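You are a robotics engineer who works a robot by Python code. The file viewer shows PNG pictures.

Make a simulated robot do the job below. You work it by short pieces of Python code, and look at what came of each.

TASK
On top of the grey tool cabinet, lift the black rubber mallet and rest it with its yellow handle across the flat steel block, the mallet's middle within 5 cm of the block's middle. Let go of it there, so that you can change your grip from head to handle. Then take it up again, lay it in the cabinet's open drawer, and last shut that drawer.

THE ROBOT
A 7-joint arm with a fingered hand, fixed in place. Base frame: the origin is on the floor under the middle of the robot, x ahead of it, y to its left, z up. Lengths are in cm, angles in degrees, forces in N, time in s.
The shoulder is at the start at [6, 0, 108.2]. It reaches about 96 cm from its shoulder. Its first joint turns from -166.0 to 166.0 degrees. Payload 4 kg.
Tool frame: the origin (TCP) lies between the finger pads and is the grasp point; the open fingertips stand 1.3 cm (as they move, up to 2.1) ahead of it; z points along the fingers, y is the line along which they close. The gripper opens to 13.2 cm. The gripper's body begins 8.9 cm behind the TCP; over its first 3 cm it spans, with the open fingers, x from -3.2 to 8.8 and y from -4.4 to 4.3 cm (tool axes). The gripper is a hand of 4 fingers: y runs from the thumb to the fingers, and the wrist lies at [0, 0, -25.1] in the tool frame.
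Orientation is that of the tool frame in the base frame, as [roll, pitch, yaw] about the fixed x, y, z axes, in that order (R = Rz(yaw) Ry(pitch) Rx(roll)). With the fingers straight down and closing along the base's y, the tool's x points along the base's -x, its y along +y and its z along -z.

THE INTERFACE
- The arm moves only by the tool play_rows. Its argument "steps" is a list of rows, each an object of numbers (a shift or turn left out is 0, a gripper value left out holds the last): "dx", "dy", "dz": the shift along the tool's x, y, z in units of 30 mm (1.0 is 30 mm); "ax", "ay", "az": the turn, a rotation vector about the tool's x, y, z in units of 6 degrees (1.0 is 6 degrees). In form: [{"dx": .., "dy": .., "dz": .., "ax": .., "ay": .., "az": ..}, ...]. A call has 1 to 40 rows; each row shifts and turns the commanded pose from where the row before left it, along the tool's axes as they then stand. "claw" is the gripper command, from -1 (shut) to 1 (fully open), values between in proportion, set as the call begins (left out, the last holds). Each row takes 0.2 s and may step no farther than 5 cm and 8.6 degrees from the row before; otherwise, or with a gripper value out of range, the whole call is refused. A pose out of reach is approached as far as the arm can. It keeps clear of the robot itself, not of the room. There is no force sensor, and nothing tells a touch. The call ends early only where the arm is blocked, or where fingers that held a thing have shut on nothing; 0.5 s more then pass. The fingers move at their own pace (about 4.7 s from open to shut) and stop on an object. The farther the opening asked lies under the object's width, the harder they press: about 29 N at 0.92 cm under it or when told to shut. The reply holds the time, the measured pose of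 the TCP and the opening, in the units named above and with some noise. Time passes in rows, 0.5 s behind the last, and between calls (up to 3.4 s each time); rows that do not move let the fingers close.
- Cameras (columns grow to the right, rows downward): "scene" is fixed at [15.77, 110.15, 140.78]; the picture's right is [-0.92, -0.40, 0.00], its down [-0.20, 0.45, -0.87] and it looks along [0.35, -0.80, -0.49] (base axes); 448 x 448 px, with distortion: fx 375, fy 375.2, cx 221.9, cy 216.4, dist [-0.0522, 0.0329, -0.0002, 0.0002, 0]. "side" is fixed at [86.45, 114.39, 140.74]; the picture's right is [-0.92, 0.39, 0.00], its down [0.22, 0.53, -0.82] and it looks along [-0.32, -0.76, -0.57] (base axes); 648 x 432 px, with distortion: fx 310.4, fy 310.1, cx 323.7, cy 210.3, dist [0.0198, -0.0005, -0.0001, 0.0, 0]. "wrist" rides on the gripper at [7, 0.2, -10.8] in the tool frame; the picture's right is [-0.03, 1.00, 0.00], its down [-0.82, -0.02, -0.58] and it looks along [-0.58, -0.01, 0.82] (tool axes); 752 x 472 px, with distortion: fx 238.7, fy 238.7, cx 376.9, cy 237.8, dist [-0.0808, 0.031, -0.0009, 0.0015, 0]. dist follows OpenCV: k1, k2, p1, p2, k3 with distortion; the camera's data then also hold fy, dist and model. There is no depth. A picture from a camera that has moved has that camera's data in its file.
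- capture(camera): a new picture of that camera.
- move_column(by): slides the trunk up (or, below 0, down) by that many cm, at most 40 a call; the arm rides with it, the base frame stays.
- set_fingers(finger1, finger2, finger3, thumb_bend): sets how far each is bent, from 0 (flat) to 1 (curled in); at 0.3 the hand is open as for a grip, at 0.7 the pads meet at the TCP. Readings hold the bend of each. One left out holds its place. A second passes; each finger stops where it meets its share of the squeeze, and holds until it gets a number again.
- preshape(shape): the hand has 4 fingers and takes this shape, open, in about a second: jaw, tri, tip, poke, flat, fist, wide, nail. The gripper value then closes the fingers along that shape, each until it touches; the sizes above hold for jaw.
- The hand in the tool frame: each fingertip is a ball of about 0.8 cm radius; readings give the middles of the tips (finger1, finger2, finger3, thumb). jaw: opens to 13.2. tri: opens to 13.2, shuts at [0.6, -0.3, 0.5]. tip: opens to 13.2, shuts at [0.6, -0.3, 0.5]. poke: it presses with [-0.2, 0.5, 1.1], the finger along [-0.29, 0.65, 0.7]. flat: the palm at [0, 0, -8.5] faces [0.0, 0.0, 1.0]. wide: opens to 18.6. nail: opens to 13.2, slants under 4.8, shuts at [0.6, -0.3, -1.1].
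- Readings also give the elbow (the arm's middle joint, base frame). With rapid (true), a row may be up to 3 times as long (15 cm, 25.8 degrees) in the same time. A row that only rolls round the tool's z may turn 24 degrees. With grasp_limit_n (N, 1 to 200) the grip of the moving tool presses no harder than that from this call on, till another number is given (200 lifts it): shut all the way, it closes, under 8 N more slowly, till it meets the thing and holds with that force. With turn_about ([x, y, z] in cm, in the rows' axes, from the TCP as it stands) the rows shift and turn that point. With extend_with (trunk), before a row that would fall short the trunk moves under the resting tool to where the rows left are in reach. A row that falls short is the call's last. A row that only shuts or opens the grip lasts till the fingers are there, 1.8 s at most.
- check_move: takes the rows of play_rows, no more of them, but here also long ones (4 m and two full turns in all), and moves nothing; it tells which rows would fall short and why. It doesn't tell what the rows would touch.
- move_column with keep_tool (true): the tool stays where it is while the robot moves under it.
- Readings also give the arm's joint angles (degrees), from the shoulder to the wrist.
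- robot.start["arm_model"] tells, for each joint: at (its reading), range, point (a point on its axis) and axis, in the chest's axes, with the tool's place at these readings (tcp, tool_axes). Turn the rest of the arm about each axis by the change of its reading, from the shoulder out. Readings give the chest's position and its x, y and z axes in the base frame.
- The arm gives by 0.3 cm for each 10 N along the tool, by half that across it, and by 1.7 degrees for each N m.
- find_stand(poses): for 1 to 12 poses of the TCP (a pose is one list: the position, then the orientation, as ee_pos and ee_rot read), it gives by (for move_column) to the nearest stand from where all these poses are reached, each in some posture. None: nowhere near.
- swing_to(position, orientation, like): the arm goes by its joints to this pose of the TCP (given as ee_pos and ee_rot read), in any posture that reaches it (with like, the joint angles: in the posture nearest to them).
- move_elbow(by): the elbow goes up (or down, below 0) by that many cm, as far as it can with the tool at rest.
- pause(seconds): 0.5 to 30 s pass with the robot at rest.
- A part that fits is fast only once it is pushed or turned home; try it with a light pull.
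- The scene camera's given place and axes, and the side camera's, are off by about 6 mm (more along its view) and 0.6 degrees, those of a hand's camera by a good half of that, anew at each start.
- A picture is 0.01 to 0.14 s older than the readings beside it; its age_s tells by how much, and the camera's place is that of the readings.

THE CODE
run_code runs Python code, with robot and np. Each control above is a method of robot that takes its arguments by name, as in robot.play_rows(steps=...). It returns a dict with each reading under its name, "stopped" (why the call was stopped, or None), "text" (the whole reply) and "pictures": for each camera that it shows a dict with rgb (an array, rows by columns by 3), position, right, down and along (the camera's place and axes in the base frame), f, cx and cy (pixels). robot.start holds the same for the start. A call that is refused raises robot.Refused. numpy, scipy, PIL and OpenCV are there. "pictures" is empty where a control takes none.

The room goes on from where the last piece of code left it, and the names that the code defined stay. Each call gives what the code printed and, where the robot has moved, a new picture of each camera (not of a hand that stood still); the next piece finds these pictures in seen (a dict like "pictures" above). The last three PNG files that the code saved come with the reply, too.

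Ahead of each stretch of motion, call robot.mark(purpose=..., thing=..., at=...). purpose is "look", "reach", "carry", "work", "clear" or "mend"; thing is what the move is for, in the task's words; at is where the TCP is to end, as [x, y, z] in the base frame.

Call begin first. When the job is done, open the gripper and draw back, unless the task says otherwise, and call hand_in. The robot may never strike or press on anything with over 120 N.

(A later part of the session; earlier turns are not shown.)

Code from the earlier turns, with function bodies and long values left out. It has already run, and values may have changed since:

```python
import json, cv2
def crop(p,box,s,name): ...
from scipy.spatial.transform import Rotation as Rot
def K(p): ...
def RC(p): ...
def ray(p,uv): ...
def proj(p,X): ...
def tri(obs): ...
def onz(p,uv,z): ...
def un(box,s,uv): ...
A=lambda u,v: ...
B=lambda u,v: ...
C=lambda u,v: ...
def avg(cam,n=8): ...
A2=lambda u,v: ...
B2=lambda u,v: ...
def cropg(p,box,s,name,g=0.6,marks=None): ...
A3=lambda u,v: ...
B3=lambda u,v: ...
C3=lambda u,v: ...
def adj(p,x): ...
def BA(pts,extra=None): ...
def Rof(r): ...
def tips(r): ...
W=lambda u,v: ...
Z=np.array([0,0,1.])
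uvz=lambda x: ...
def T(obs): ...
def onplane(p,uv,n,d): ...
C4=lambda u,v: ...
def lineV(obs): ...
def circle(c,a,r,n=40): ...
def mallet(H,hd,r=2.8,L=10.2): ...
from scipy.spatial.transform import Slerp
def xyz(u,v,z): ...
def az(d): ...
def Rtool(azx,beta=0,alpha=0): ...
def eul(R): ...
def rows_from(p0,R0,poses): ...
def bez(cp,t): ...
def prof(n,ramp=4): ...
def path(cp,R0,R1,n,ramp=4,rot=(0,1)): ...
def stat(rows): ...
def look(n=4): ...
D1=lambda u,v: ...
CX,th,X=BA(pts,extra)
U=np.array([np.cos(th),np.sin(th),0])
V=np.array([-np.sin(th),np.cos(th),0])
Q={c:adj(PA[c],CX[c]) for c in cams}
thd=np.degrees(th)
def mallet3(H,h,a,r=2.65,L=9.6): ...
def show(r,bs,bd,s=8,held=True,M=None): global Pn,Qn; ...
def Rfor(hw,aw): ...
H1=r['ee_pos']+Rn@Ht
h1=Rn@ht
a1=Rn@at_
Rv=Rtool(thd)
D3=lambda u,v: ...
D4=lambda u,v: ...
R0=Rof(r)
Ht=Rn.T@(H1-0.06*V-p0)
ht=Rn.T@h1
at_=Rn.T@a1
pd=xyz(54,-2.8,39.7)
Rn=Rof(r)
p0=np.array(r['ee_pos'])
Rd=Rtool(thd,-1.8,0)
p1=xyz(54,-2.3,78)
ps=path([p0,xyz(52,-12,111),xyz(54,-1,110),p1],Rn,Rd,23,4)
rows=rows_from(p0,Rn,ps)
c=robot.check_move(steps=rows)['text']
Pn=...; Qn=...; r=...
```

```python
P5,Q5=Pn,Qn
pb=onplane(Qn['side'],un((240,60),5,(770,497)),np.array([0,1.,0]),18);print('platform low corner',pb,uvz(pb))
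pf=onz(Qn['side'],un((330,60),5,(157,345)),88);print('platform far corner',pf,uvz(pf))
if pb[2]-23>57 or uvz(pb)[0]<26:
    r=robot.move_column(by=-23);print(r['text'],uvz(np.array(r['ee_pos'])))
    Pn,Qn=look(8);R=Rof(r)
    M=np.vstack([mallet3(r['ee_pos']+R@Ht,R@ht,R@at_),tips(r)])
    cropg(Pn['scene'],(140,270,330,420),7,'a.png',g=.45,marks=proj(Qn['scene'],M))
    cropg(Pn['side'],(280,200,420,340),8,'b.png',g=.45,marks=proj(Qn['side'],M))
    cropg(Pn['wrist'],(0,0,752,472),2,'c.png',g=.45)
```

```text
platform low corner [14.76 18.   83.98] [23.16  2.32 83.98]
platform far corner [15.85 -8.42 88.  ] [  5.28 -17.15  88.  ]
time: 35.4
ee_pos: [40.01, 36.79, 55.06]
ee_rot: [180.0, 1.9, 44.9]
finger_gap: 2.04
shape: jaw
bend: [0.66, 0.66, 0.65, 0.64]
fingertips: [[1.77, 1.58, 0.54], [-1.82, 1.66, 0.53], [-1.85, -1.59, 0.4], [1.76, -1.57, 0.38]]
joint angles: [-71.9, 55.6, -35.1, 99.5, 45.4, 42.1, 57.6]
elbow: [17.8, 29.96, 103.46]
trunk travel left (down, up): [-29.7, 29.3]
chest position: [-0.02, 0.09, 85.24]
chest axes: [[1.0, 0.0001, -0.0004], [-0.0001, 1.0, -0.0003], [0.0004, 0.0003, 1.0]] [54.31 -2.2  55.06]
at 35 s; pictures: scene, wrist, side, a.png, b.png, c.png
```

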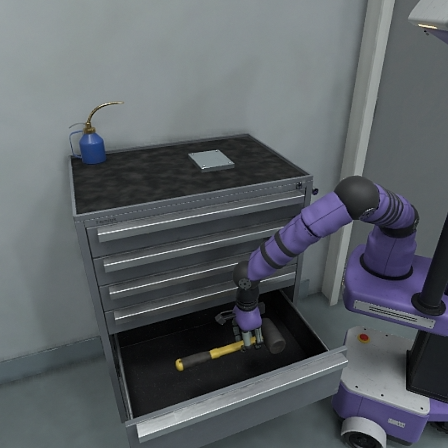

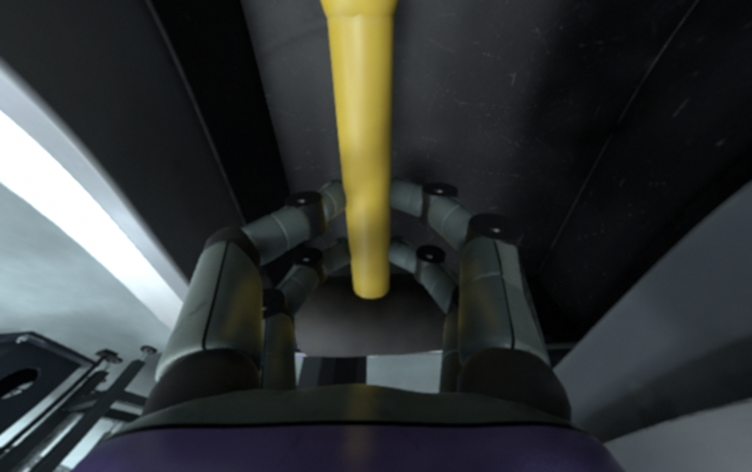

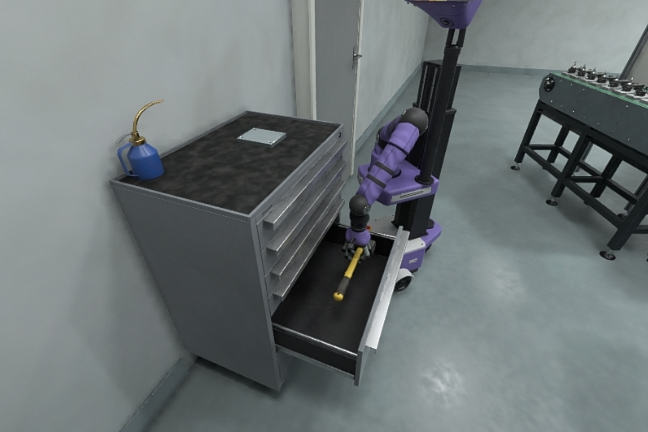

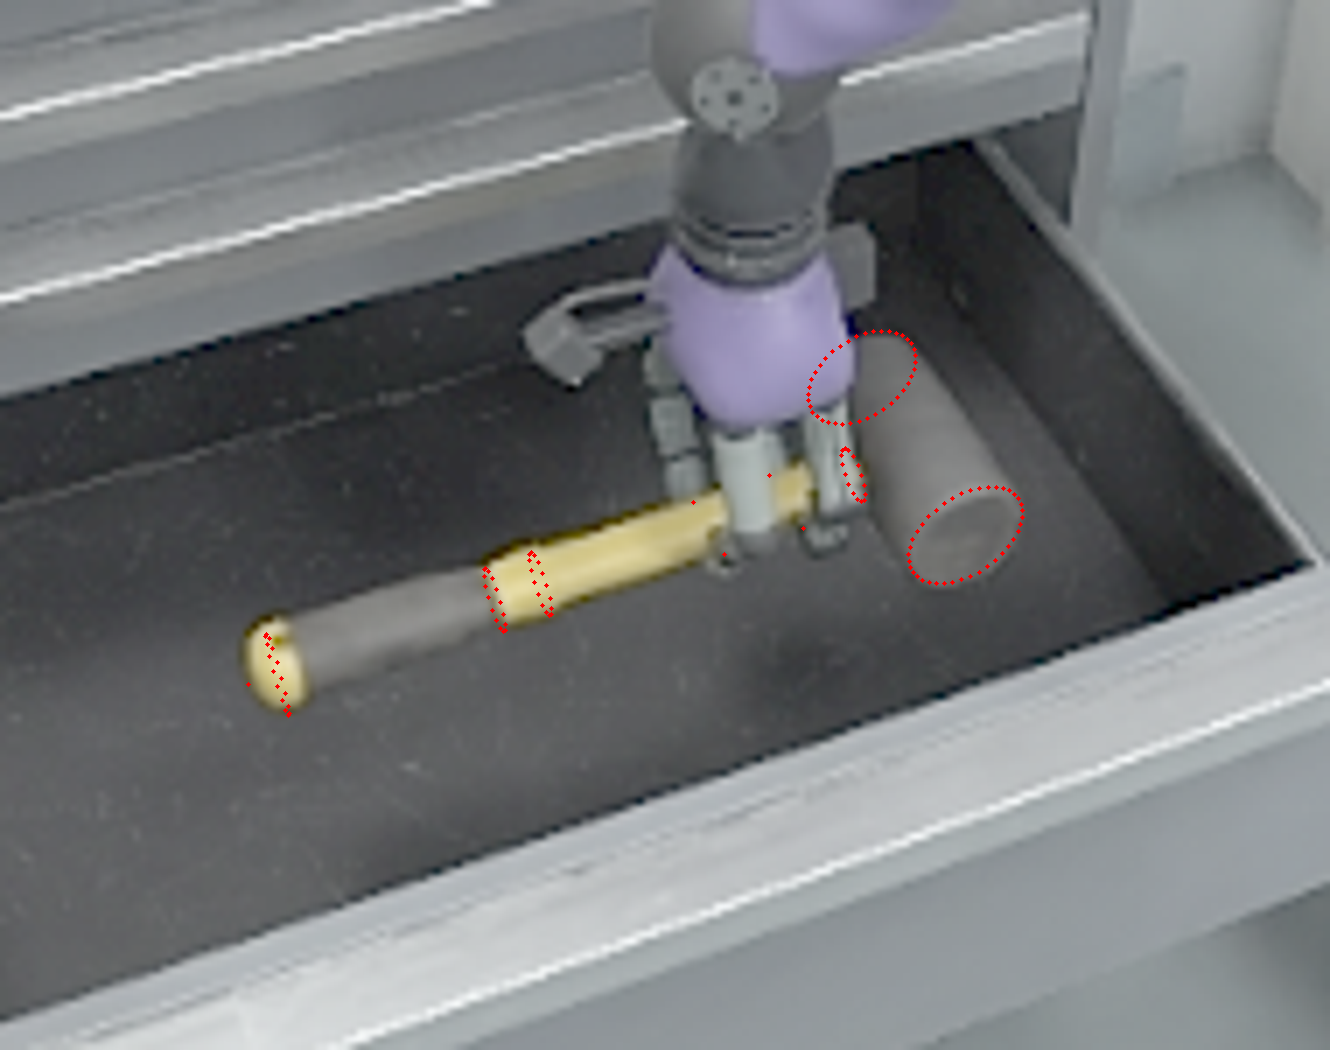

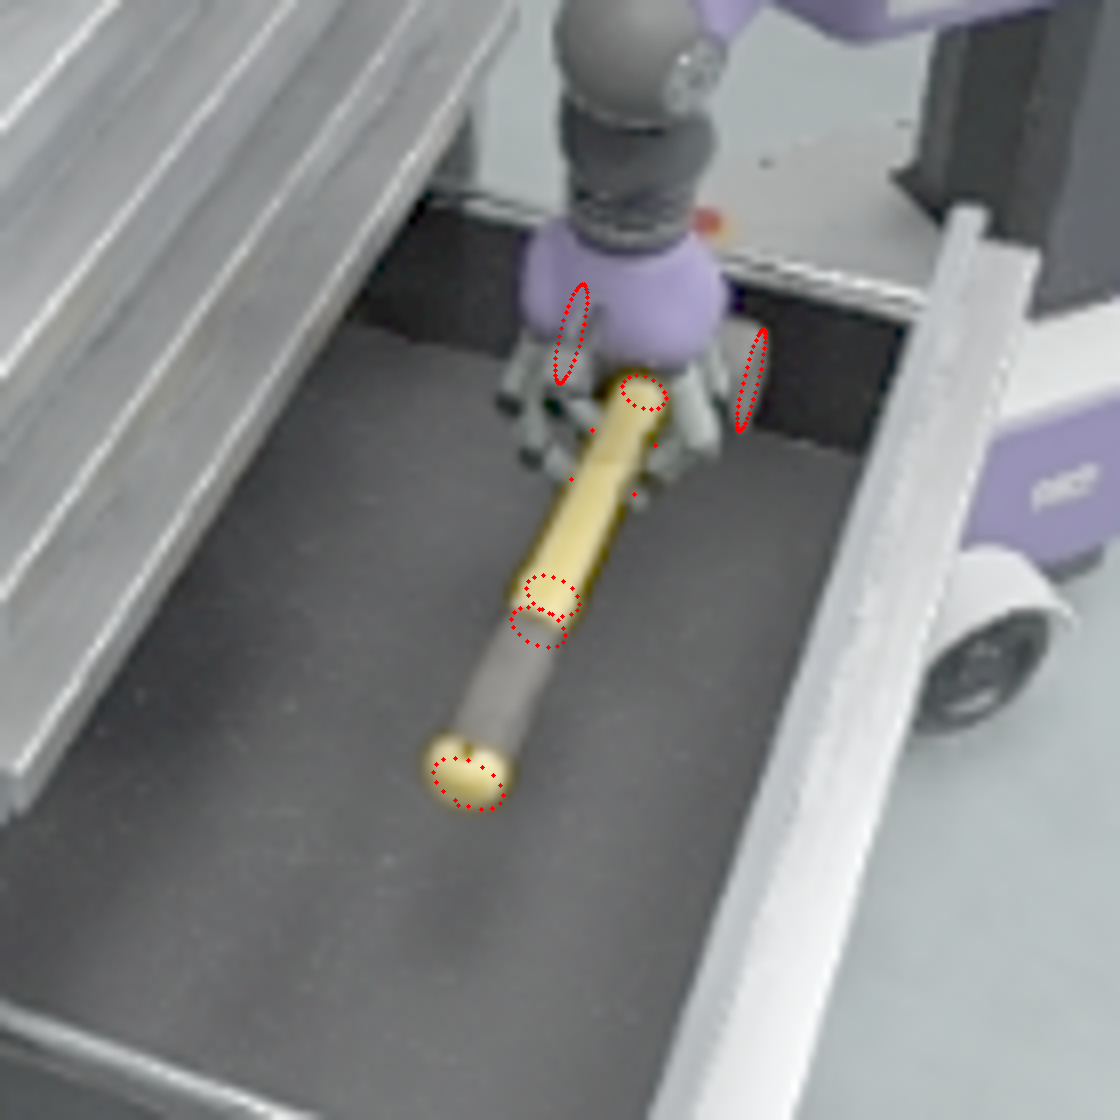

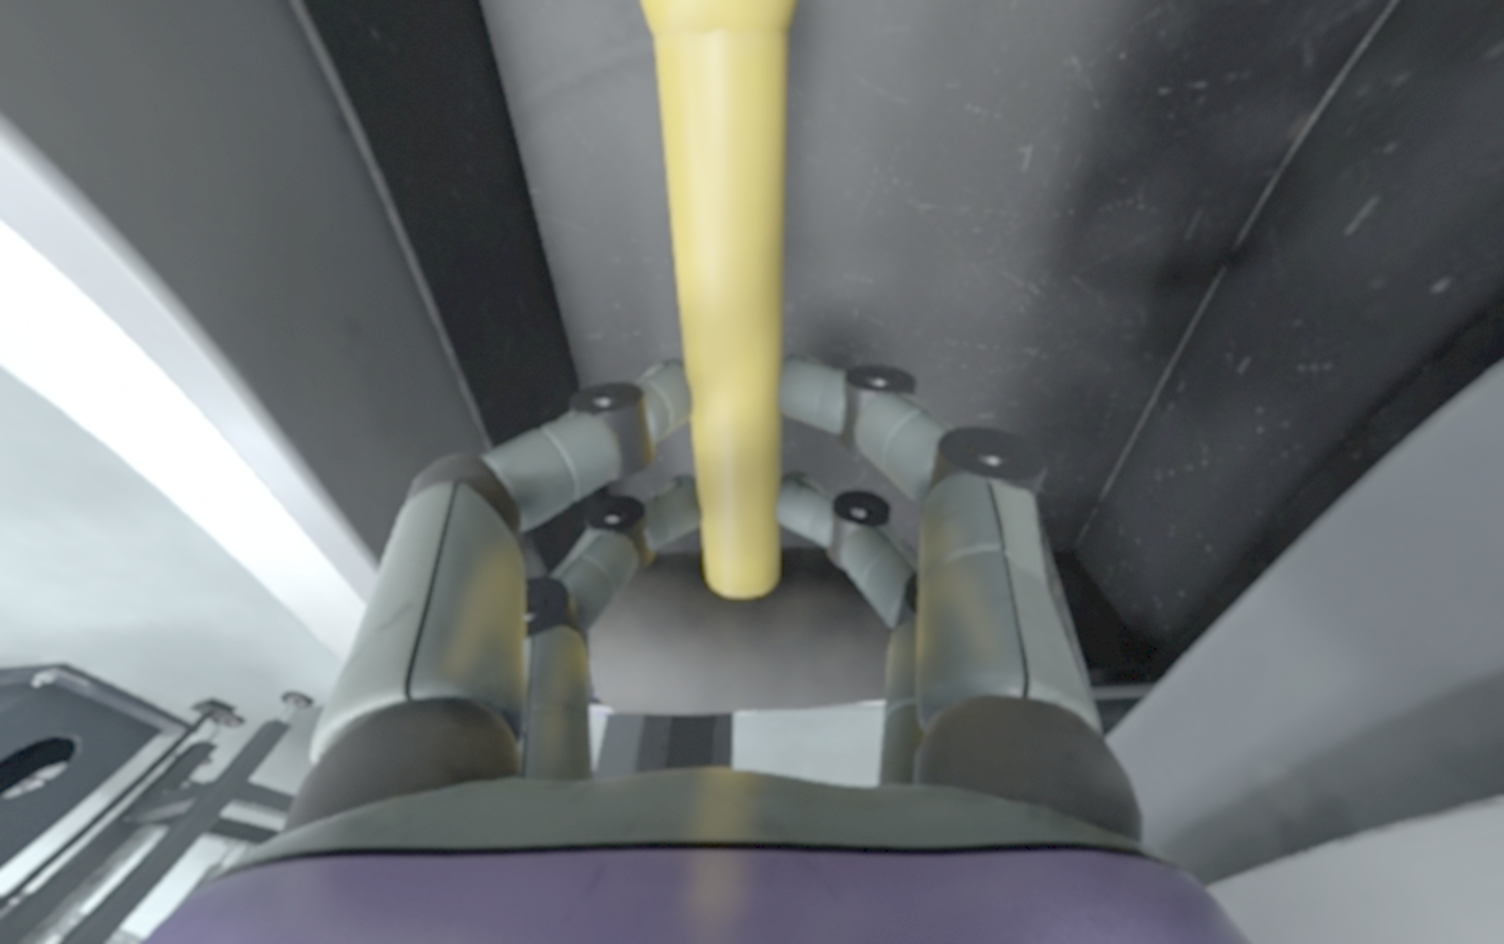

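```python
P6,Q6=Pn,Qn
E6=lambda u,v:(P6['wrist'],un((0,0),2,(u,v)));E5=lambda u,v:(P5['wrist'],un((0,0),2,(u,v)))
def lineU(obs):
    Am=[];b=[]
    for p,uv in obs:
        o,d=ray(adj(p,CX[p['name']]),uv); n=np.cross(d,U); n/=np.linalg.norm(n)
        Am.append([n@V,n[2]]);b.append(n@o)
    x=np.linalg.lstsq(np.array(Am),np.array(b),rcond=None)[0]; return x,np.array(Am)@x-b
print('back floor edge',lineU([E6(1395,2),E6(1240,242),E6(1160,385),E6(1080,537),A2(160,439),A2(500,340),A2(860,235)]))
x,e=T([E6(1073,550),A2(903,226)]);print('corner',uvz(x),e)
x,e=T([A2(541,598),B2(393,589)]);print('speck',uvz(x),e)
x,e=T([E6(1027,155),E5(909,141)]);print('speck2',uvz(x),e)
print('R floor',lineV([A2(905,228),A2(1093,485),B2(372,251),B2(688,335)]))
print('front floor edge',lineU([E6(482,2),E6(577,380),E5(598,2),E5(650,360)]))
print('handle outer top edge',lineU([E6(2,368),E6(345,662),E5(408,2),E5(543,425),A2(247,888),A2(1290,505)]))
print('handle outer top edge (wrist only)',lineU([E6(2,368),E6(345,662),E5(408,2),E5(543,425)]))
# plane sweep between scene and wrist
from scipy.ndimage import gaussian_filter as gf
def ortho(p,z):
    uu,vv=np.meshgrid(np.arange(42,64,.15),np.arange(-27,-8,.15))
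    Xs=uu[...,None]*U+vv[...,None]*V+z*Z; q=proj(p,Xs.reshape(-1,3)).reshape(*uu.shape,2).astype(np.float32)
    g=cv2.remap(p['rgb'].astype(np.float32).mean(2),q[...,0],q[...,1],cv2.INTER_CUBIC); g=gf(g,1.2)-gf(g,5); return (g-g.mean())/g.std()
print([(round(z,1),round(float((ortho(Q['scene'],z)*ortho(Q6['wrist'],z)).mean()),2)) for z in np.arange(36,38.5,.2).tolist()])
R=Rof(r);print('head',uvz(r['ee_pos']+R@Ht),np.degrees(np.arcsin((R@ht)[2])),np.degrees(np.arcsin((R@at_)[2])))
```

```text
back floor edge (array([-41.74,  25.29]), array([ 0.18, -0.01,  0.06, -0.1 ,  0.18, -0.07, -0.24]))
corner [ 29.63 -31.58  36.  ] [[0.1, 0.0], [0.0, 0.0]]
speck [67.83 -8.61 36.91] [[0.0, -0.1], [0.0, 0.0]]
speck2 [ 60.01 -17.32  36.18] [[0.0, -0.2], [-0.0, 0.1]]
R floor (array([30.02, 36.84]), array([-0.03,  0.03,  0.02, -0.02]))
front floor edge (array([ 9.83, 34.96]), array([-0.05,  0.04, -0.17,  0.18]))
handle outer top edge (array([14.65, 55.3 ]), array([-0.05, -0.09, -0.03,  0.2 , -0.01, -0.07]))
handle outer top edge (wrist only) (array([14.85, 55.1 ]), array([ 0.02, -0.02, -0.12,  0.12]))
[(36.0, 0.11), (36.2, 0.12), (36.4, 0.13), (36.6, 0.13), (36.8, 0.12), (37.0, 0.11), (37.2, 0.11), (37.4, 0.1), (37.6, 0.09), (37.8, 0.08), (38.0, 0.07), (38.2, 0.07), (38.4, 0.07)]
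head [46.59 -2.12 55.25] -3.2298617077251834 -0.3525068290520469
at 35 s; pictures: none, as the robot has not moved
```

```python
def ortho(p,z,ur,vr,s=1.2):
    uu,vv=np.meshgrid(np.arange(*ur,.1),np.arange(*vr,.1))
    Xs=uu[...,None]*U+vv[...,None]*V+z*Z; q=proj(p,Xs.reshape(-1,3)).reshape(*uu.shape,2).astype(np.float32)
    g=cv2.remap(p['rgb'].astype(np.float32).mean(2),q[...,0],q[...,1],cv2.INTER_CUBIC); g=gf(g,s)-gf(g,4*s); return np.clip((g-g.mean())/g.std(),-5,5).astype(np.float32)
def match(pa,pb,z,ur,vr,m=12,s=1.3):
    a=ortho(pa,z,ur,vr,s);b=ortho(pb,z,(ur[0]-m*.1,ur[1]+m*.1),(vr[0]-m*.1,vr[1]+m*.1),s)
    c=cv2.matchTemplate(b,a,cv2.TM_CCOEFF_NORMED);i,j=np.unravel_index(c.argmax(),c.shape)
    di=dj=0
    if 0<i<c.shape[0]-1 and 0<j<c.shape[1]-1:
        di=.5*(c[i-1,j]-c[i+1,j])/(c[i-1,j]-2*c[i,j]+c[i+1,j]);dj=.5*(c[i,j-1]-c[i,j+1])/(c[i,j-1]-2*c[i,j]+c[i,j+1])
    x0=xyz(np.mean(ur),np.mean(vr),z);x1=x0+(j+dj-m)*.1*U+(i+di-m)*.1*V
    x,e=tri([(pa,proj(pa,x0)[0]),(pb,proj(pb,x1)[0])]);return round(float(c.max()),2),uvz(x1-x0),uvz(x),e
for ur,vr in [((52,64),(-21,-9)),((44,54),(-21,-11)),((55,64),(-22,-15))]:
    print('w5',match(Q6['wrist'],Q5['wrist'],36.5,ur,vr))
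    print('scene',match(Q6['wrist'],Q['scene'],36.5,ur,vr))
    print('side',match(Q6['wrist'],Q['side'],36.5,ur,vr))
print('scene-side',match(Q['scene'],Q['side'],36.5,(45,78),(-20,-6)))
```

```text
w5 (0.78, array([-0.09,  0.09,  0.  ]), array([ 57.99, -14.85,  36.82]), [[-0.3, 0.5], [0.1, -0.3]])
scene (0.66, array([ 0.15, -0.06,  0.  ]), array([ 58.07, -15.04,  36.48]), [[0.5, -0.8], [0.2, 0.0]])
side (0.58, array([ 0.1 , -0.22,  0.  ]), array([ 57.96, -15.19,  36.29]), [[0.9, 0.1], [0.2, 0.1]])
w5 (0.22, array([-0.1 ,  0.04,  0.  ]), array([ 48.9 , -16.03,  36.35]), [[-0.3, 0.3], [0.2, -0.2]])
scene (0.21, array([ 0.11, -0.08,  0.  ]), array([ 49.2 , -15.83,  36.85]), [[-0.0, -0.3], [0.1, -0.1]])
side (0.14, array([ 1.3, -1. ,  0. ]), array([ 47.36, -17.92,  32.97]), [[2.1, 0.8], [0.5, 0.5]])
w5 (0.84, array([-0.08,  0.09,  0.  ]), array([ 59.48, -18.32,  36.82]), [[-0.2, 0.5], [0.1, -0.3]])
scene (0.72, array([ 0.15, -0.09,  0.  ]), array([ 59.56, -18.62,  36.38]), [[0.8, -0.7], [0.2, 0.1]])
side (0.63, array([ 0.11, -0.23,  0.  ]), array([ 59.46, -18.72,  36.27]), [[0.9, 0.2], [0.2, 0.1]])
scene-side (0.68, array([-0.05, -0.1 ,  0.  ]), array([ 61.46, -13.08,  36.46]), [[0.0, -0.1], [0.0, 0.1]])
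at 35 s; pictures: none, as the robot has not moved
```

```python
p0=np.array(r['ee_pos']);Rn=Rof(r);Rd=Rtool(thd,-2.3,0);pd=xyz(54.2,-2.7,39.12)
st=np.array([0.9,1.8,2.5,2.6,2.4,2.0,1.4,0.9,0.6,0.45,0.35]);ss=np.cumsum(st)/st.sum();sl=Slerp([0,1],Rot.from_matrix([Rn,Rd]))
ps=[(p0+(pd-p0)*s,sl(min(s,1)).as_matrix()) for s in ss]
rows=rows_from(p0,Rn,ps);c=robot.check_move(steps=rows)['text'];print(stat(rows),c)
if c.startswith('every'):
    r=robot.play_rows(steps=rows);print(r['text'],uvz(np.array(r['ee_pos'])))
    Pn,Qn=look(8);R=Rof(r)
    M=np.vstack([mallet3(r['ee_pos']+R@Ht,R@ht,R@at_),tips(r)])
    cropg(Pn['scene'],(140,270,330,420),7,'a.png',g=.45,marks=proj(Qn['scene'],M))
    cropg(Pn['side'],(280,200,420,340),8,'b.png',g=.45,marks=proj(Qn['side'],M))
    cropg(Pn['wrist'],(0,0,752,472),2,'c.png',g=.45)
    for ur,vr in [((57,65),(-20,-10)),((57,64),(-14,-6))]: print(match(Qn['wrist'],Q6['wrist'],36.5,ur,vr))
```

```text
(11, np.float64(2.607847560728963), np.float64(0.0654990076260702)) every row is in reach
fingertips at the last pose, as now bent (base frame): [[42.6, 36.4, 38.5], [40.1, 33.9, 38.7], [37.8, 36.2, 38.8], [40.4, 38.7, 38.6]]
time: 37.9
ee_pos: [40.29, 36.27, 39.37]
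ee_rot: [-179.7, 2.3, 44.7]
finger_gap: 2.04
shape: jaw
bend: [0.66, 0.66, 0.65, 0.64]
fingertips: [[1.77, 1.58, 0.54], [-1.79, 1.61, 0.44], [-1.85, -1.59, 0.4], [1.76, -1.57, 0.38]]
joint angles: [-64.6, 74.3, -25.4, 89.6, 53.5, 31.8, 52.6]
elbow: [23.17, 32.72, 92.15]
joints allow a turn about the tool's z of: [130.0, -310.0]
trunk travel left (down, up): [-29.7, 29.3]
chest position: [-0.04, 0.08, 85.21]
chest axes: [[1.0, 0.0001, -0.0002], [-0.0001, 1.0, -0.0002], [0.0002, 0.0002, 1.0]] [54.14 -2.77 39.37]
(0.25, array([-0.16, -0.09,  0.  ]), array([ 60.91, -15.18,  36.29]), [[-1.3, 2.2], [0.2, -0.9]])
(0.23, array([-0.16, -0.09,  0.  ]), array([ 60.39, -10.21,  36.06]), [[-0.7, 1.6], [0.2, -0.8]])
at 38 s; pictures: scene, wrist, side, a.png, b.png, c.png
```

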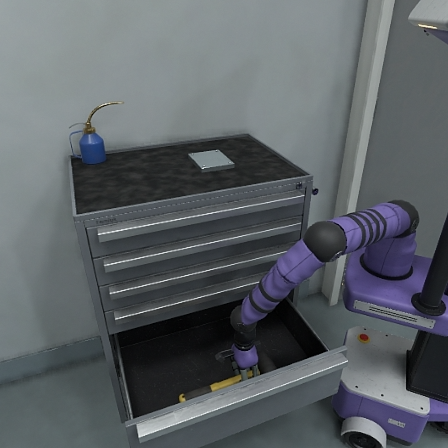

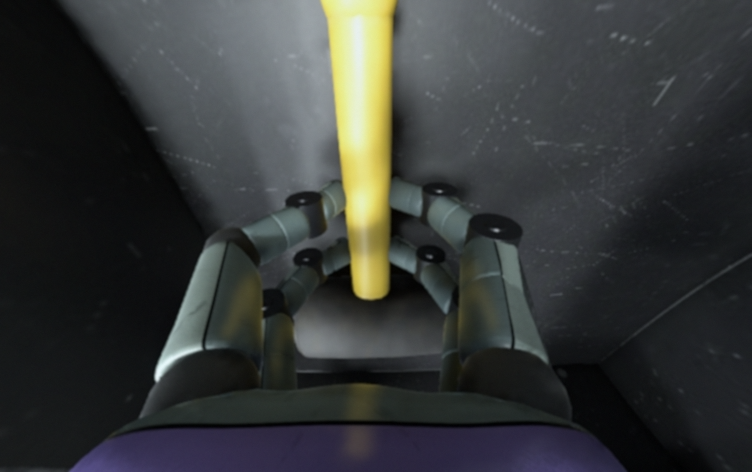

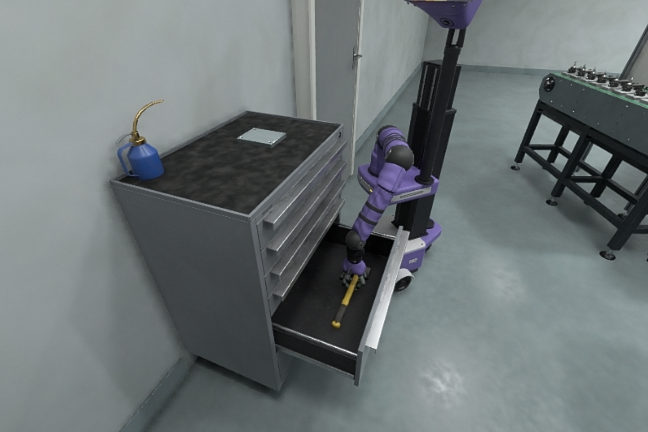

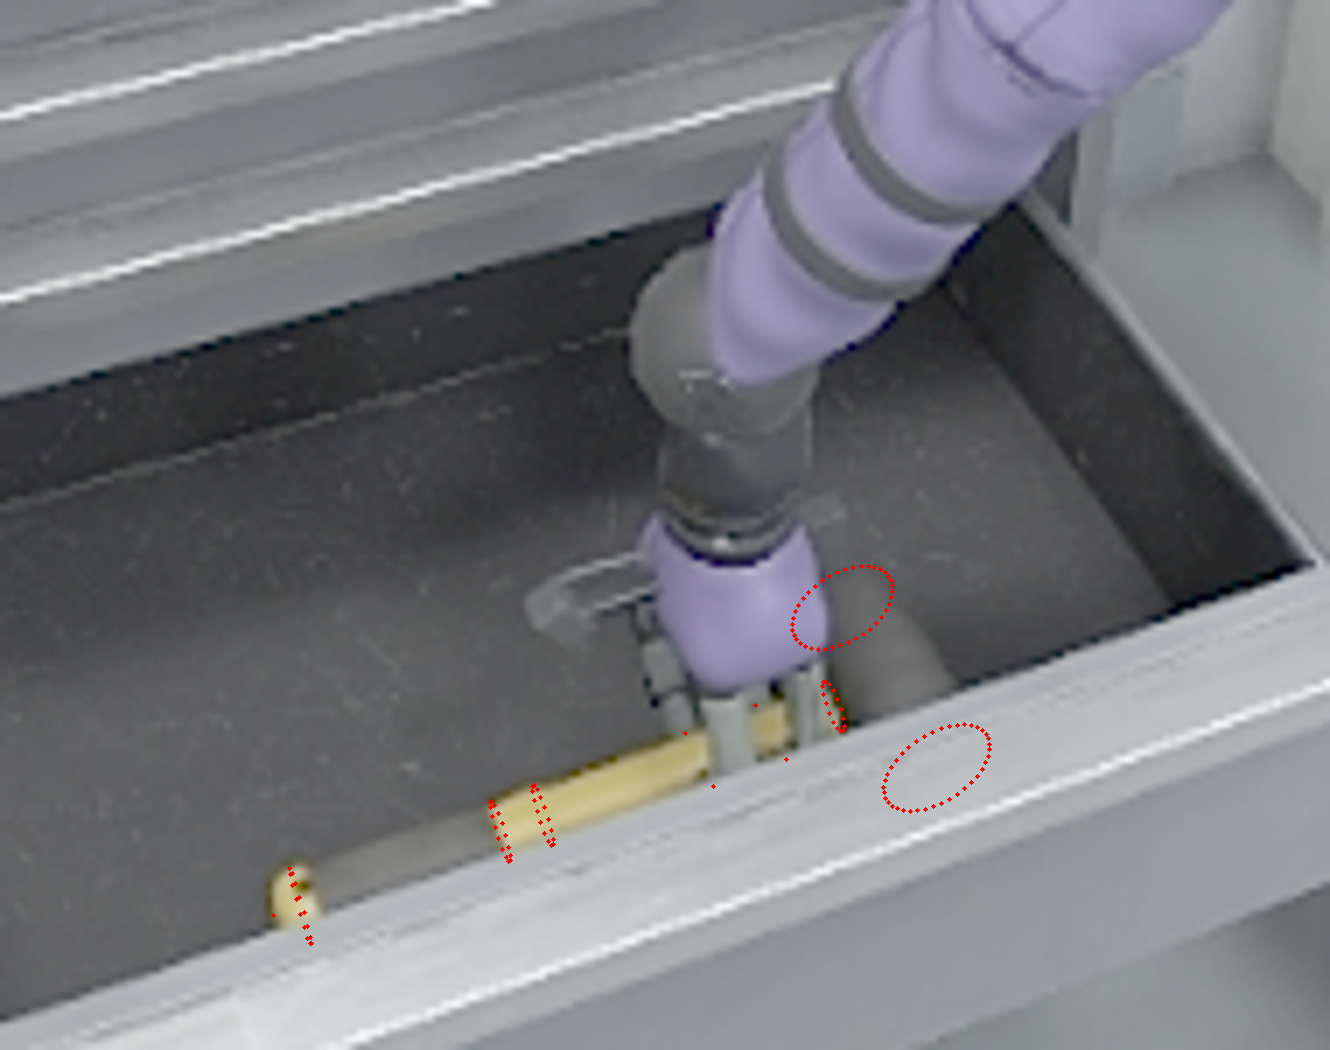

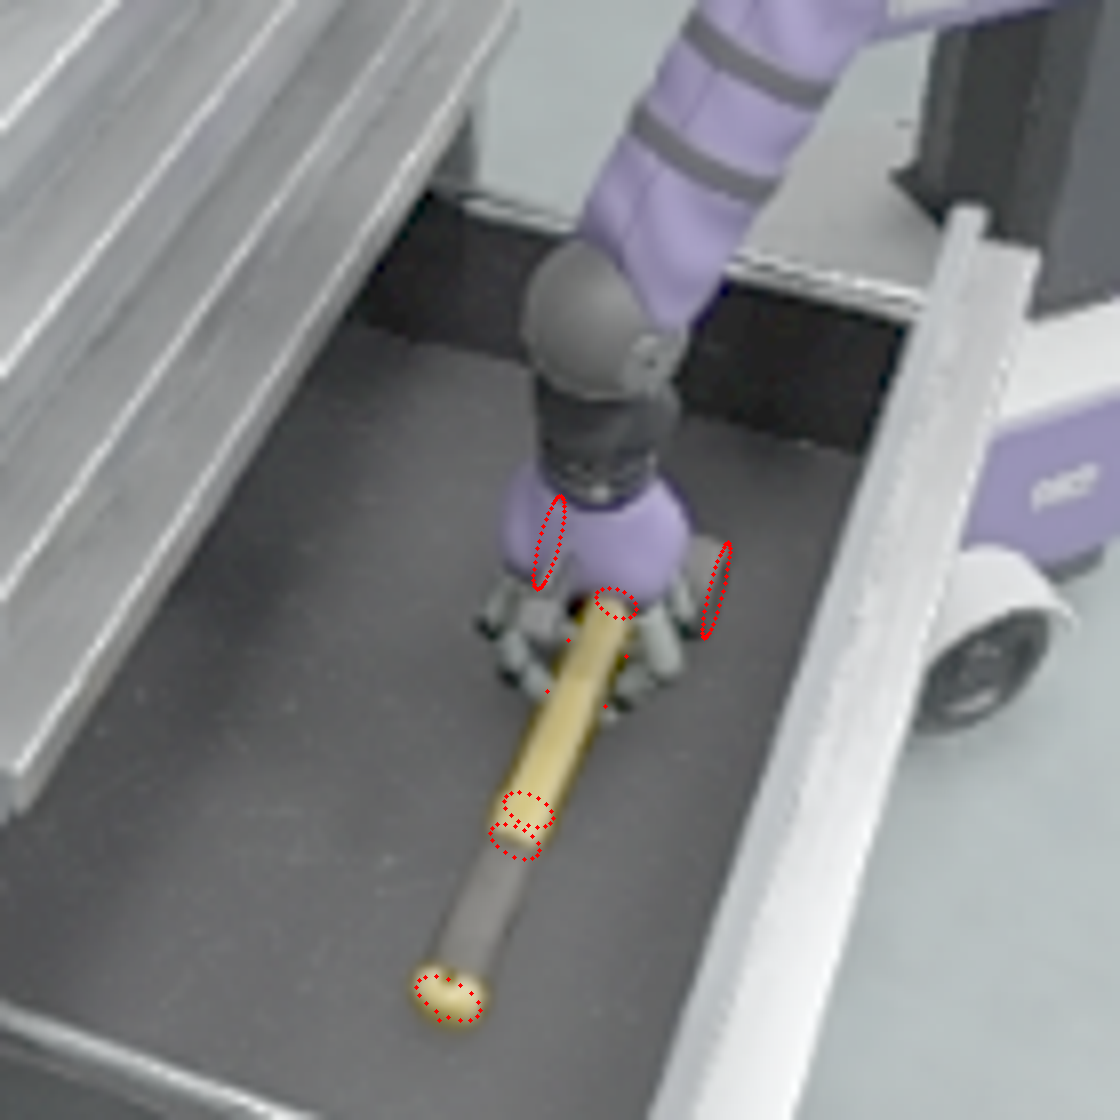

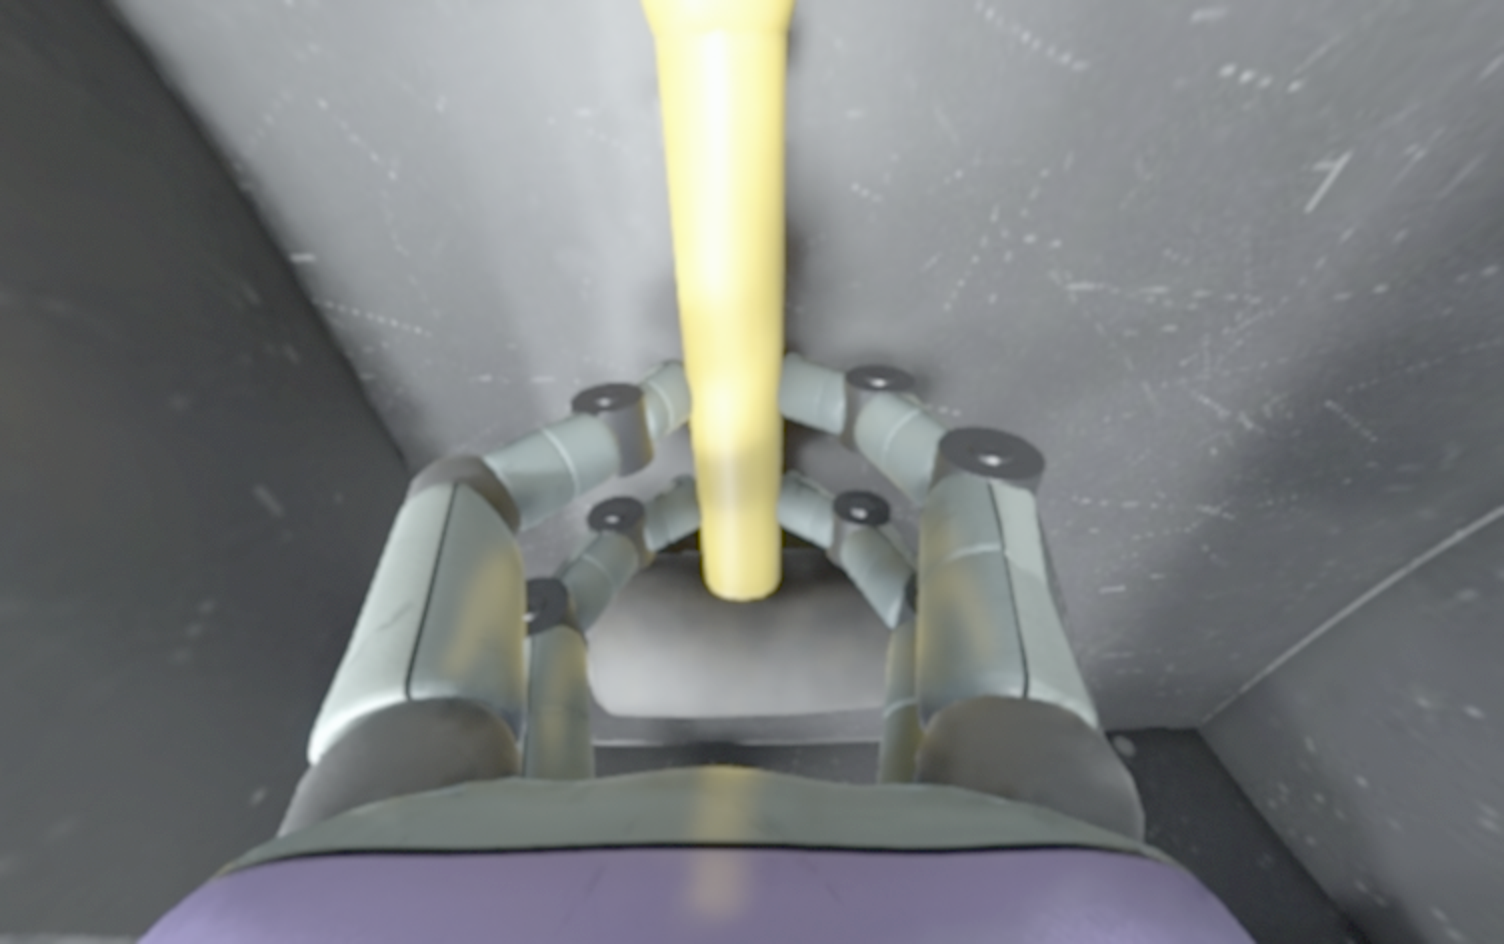

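```python
up=xyz(54.8,-2.2,56)
robot.mark(purpose='clear',thing='black rubber mallet',at=[float(v) for v in up.round(1)])
r=robot.play_rows(steps=[{}],claw=-0.25);print(r['text'])
p0=np.array(r['ee_pos']);Rn=Rof(r)
H2=p0+Rn@Ht;h2=Rn@ht;a2=Rn@at_
if r['finger_gap']>4.3:
    ps=path([p0,p0+8*Z,up],Rn,Rtool(thd,0,8),9,2.5,rot=(0.15,1))
    rows=rows_from(p0,Rn,ps);print(stat(rows))
    r=robot.play_rows(steps=rows);print(r['text'],uvz(np.array(r['ee_pos'])))
# plan the way over the drawer's front
sph=[((0,s*.8,.5),.8) for s in(1,-1)]+[((0,s*2.5,.5),.8) for s in(1,-1)]+[((0,s*3.8,-1.5),1) for s in(1,-1)]+[((0,s*4.6,-4.5),1.1) for s in(1,-1)]+[((0,0,-11),4.8),((0,0,-18),4),((0,0,-25),5)]
def clr(p,R,sp=sph):
    out=[]
    for c,rad in sp:
        q=uvz(p+R@np.array(c))
        for (v0,v1,z0,z1) in [(9.6,11,35,55.4),(11,14.7,52.8,55.4),(-30,-15.5,55,97)]:
            out.append(np.hypot(max(v0-q[1],0,q[1]-v1),max(z0-q[2],0,q[2]-z1))-rad)
    return round(min(out),1)
p0=np.array(r['ee_pos']);Rn=Rof(r);Rs=Rtool(thd,0,45);pre=xyz(57.5,18.2,53.6)
ps=path([p0,xyz(55.5,0,66),xyz(57.5,22.5,66),pre],Rn,Rs,14,3,rot=(0,0.95))
for p,R in ps: print(uvz(p),clr(p,R),clr(p,R,sph[:2]),round(np.linalg.norm(p-25.1*R[:,2]-[6,0,85.2]),1))
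rows=rows_from(p0,Rn,ps+path([pre,xyz(57.5,-14.2,53.6)],Rs,Rs,20));print(stat(rows),robot.check_move(steps=rows)['text'])
```

```text
time: 39.3
ee_pos: [40.37, 36.37, 39.14]
ee_rot: [179.9, 1.9, 44.7]
finger_gap: 5.01
shape: jaw
bend: [0.55, 0.55, 0.55, 0.54]
fingertips: [[1.8, 3.24, 0.51], [-1.79, 3.2, 0.49], [-1.82, -3.17, 0.46], [1.74, -3.31, 0.5]]
joint angles: [-64.6, 74.3, -25.2, 89.8, 53.8, 31.0, 52.3]
elbow: [23.17, 32.72, 92.15]
joints allow a turn about the tool's z of: [130.0, -310.0]
trunk travel left (down, up): [-29.7, 29.3]
chest position: [-0.03, 0.07, 85.19]
chest axes: [[1.0, 0.0001, -0.0002], [-0.0001, 1.0, -0.0001], [0.0002, 0.0001, 1.0]]
(9, np.float64(2.411866675419684), np.float64(1.97853354785811))
time: 41.5
ee_pos: [40.4, 37.03, 55.9]
ee_rot: [172.4, 0.3, 45.0]
finger_gap: 5.01
shape: jaw
bend: [0.55, 0.55, 0.55, 0.54]
fingertips: [[1.8, 3.24, 0.51], [-1.81, 3.29, 0.52], [-1.82, -3.17, 0.46], [1.74, -3.31, 0.5]]
joint angles: [-79.6, 57.3, -41.3, 99.5, 42.6, 41.0, 63.6]
elbow: [14.42, 31.67, 102.65]
joints allow a turn about the tool's z of: [120.0, -310.0]
trunk travel left (down, up): [-29.7, 29.3]
chest position: [-0.03, 0.08, 85.2]
chest axes: [[1.0, 0.0001, -0.0002], [-0.0001, 1.0, -0.0002], [0.0002, 0.0002, 1.0]] [54.75 -2.31 55.9 ]
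[54.81 -2.1  56.64] 7.0 10.2 51.1
[54.95 -1.45 58.03] 6.9 9.7 51.3
[55.17 -0.01 59.81] 6.7 8.9 51.8
[55.46  2.16 61.38] 6.3 7.8 52.8
[55.76  4.62 62.44] 5.6 6.9 54.2
[56.05  7.23 63.04] 5.4 6.3 56.0
[56.35  9.91 63.21] 5.4 6.2 58.2
[56.64 12.57 62.91] 4.9 5.9 60.6
[56.93 15.11 62.05] 4.4 5.0 63.1
[57.19 17.26 60.48] 4.2 4.2 65.5
[57.39 18.54 58.14] 3.3 3.3 67.2
[57.48 18.71 55.85] 1.9 2.4 68.0
[57.5  18.43 54.34] 0.8 2.0 68.1
[57.5 18.2 53.6] 0.6 1.8 68.1
(34, np.float64(2.6953715161365044), np.float64(5.144586455683295)) every row is in reach
fingertips at the last pose, as now bent (base frame): [[53.8, 29.9, 55.7], [51.3, 27.4, 55.7], [48.0, 30.6, 51.1], [50.5, 33.2, 51.0]]
at 42 s; pictures: scene, wrist, side
```

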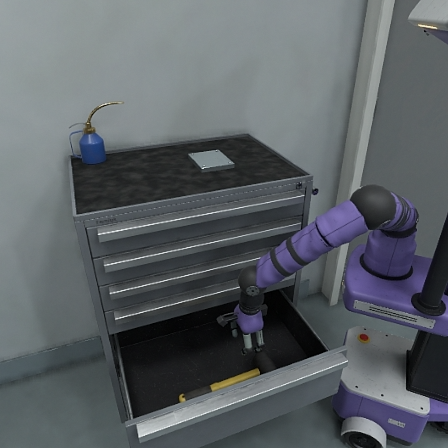

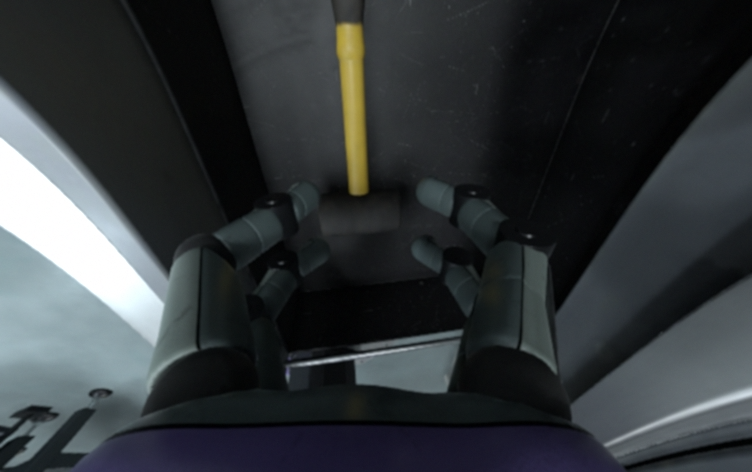

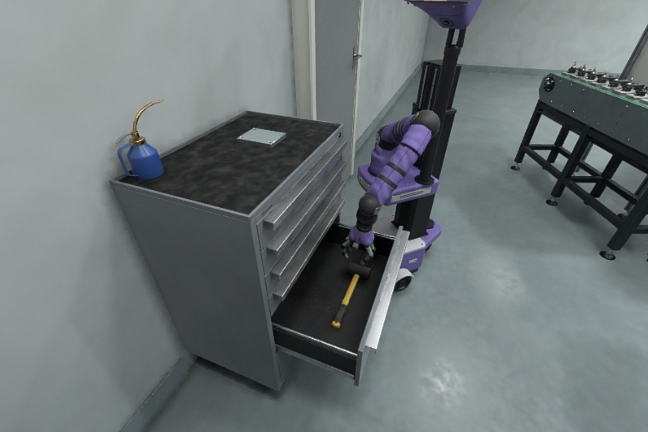

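```python
robot.mark(purpose='reach',thing="open drawer's front",at=[float(v) for v in pre.round(1)])
rows=rows_from(p0,Rn,ps)
r=robot.play_rows(steps=rows,claw=-1);print(r['text'],uvz(np.array(r['ee_pos'])),uvz(np.array(r['elbow'])));print([uvz(t) for t in tips(r)])
def lip(v): return np.array([xyz(u,v,z) for u in np.linspace(30.9,89.05,25) for z in (55.15,52.85)])
Pn,Qn=look();M=np.vstack([lip(14.5),tips(r)])
cropg(Pn['scene'],(170,320,360,448),7,'a.png',marks=proj(Qn['scene'],M))
cropg(Pn['side'],(350,220,470,330),9,'b.png',marks=proj(Qn['side'],M))
cropg(Pn['wrist'],(0,0,752,472),2,'c.png',g=.8,marks=proj(Qn['wrist'],M[[i for i in range(len(M)) if uvz(M[i])[0]<66]]))
```

```text
time: 44.8
ee_pos: [27.91, 53.53, 53.49]
ee_rot: [134.6, 0.0, 45.0]
finger_gap: 0.01
shape: jaw
bend: [0.71, 0.71, 0.71, 0.7]
fingertips: [[1.75, 0.48, 0.59], [-1.8, 0.62, 0.65], [-1.83, -0.61, 0.67], [1.73, -0.82, 0.57]]
joint angles: [-98.1, 91.4, -56.1, 40.3, 20.9, 86.2, 118.0]
elbow: [3.55, 36.89, 82.27]
joints allow a turn about the tool's z of: [60.0, -310.0]
trunk travel left (down, up): [-29.7, 29.3]
chest position: [-0.04, 0.08, 85.2]
chest axes: [[1.0, 0.0001, -0.0001], [-0.0001, 1.0, -0.0002], [0.0001, 0.0002, 1.0]] [57.56 18.2  53.49] [28.56 23.61 82.27]
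[array([59.31, 17.44, 53.42]), array([55.76, 17.3 , 53.48]), array([55.73, 18.14, 52.59]), array([59.29, 18.37, 52.51])]
at 45 s; pictures: scene, wrist, side, a.png, b.png, c.png
```

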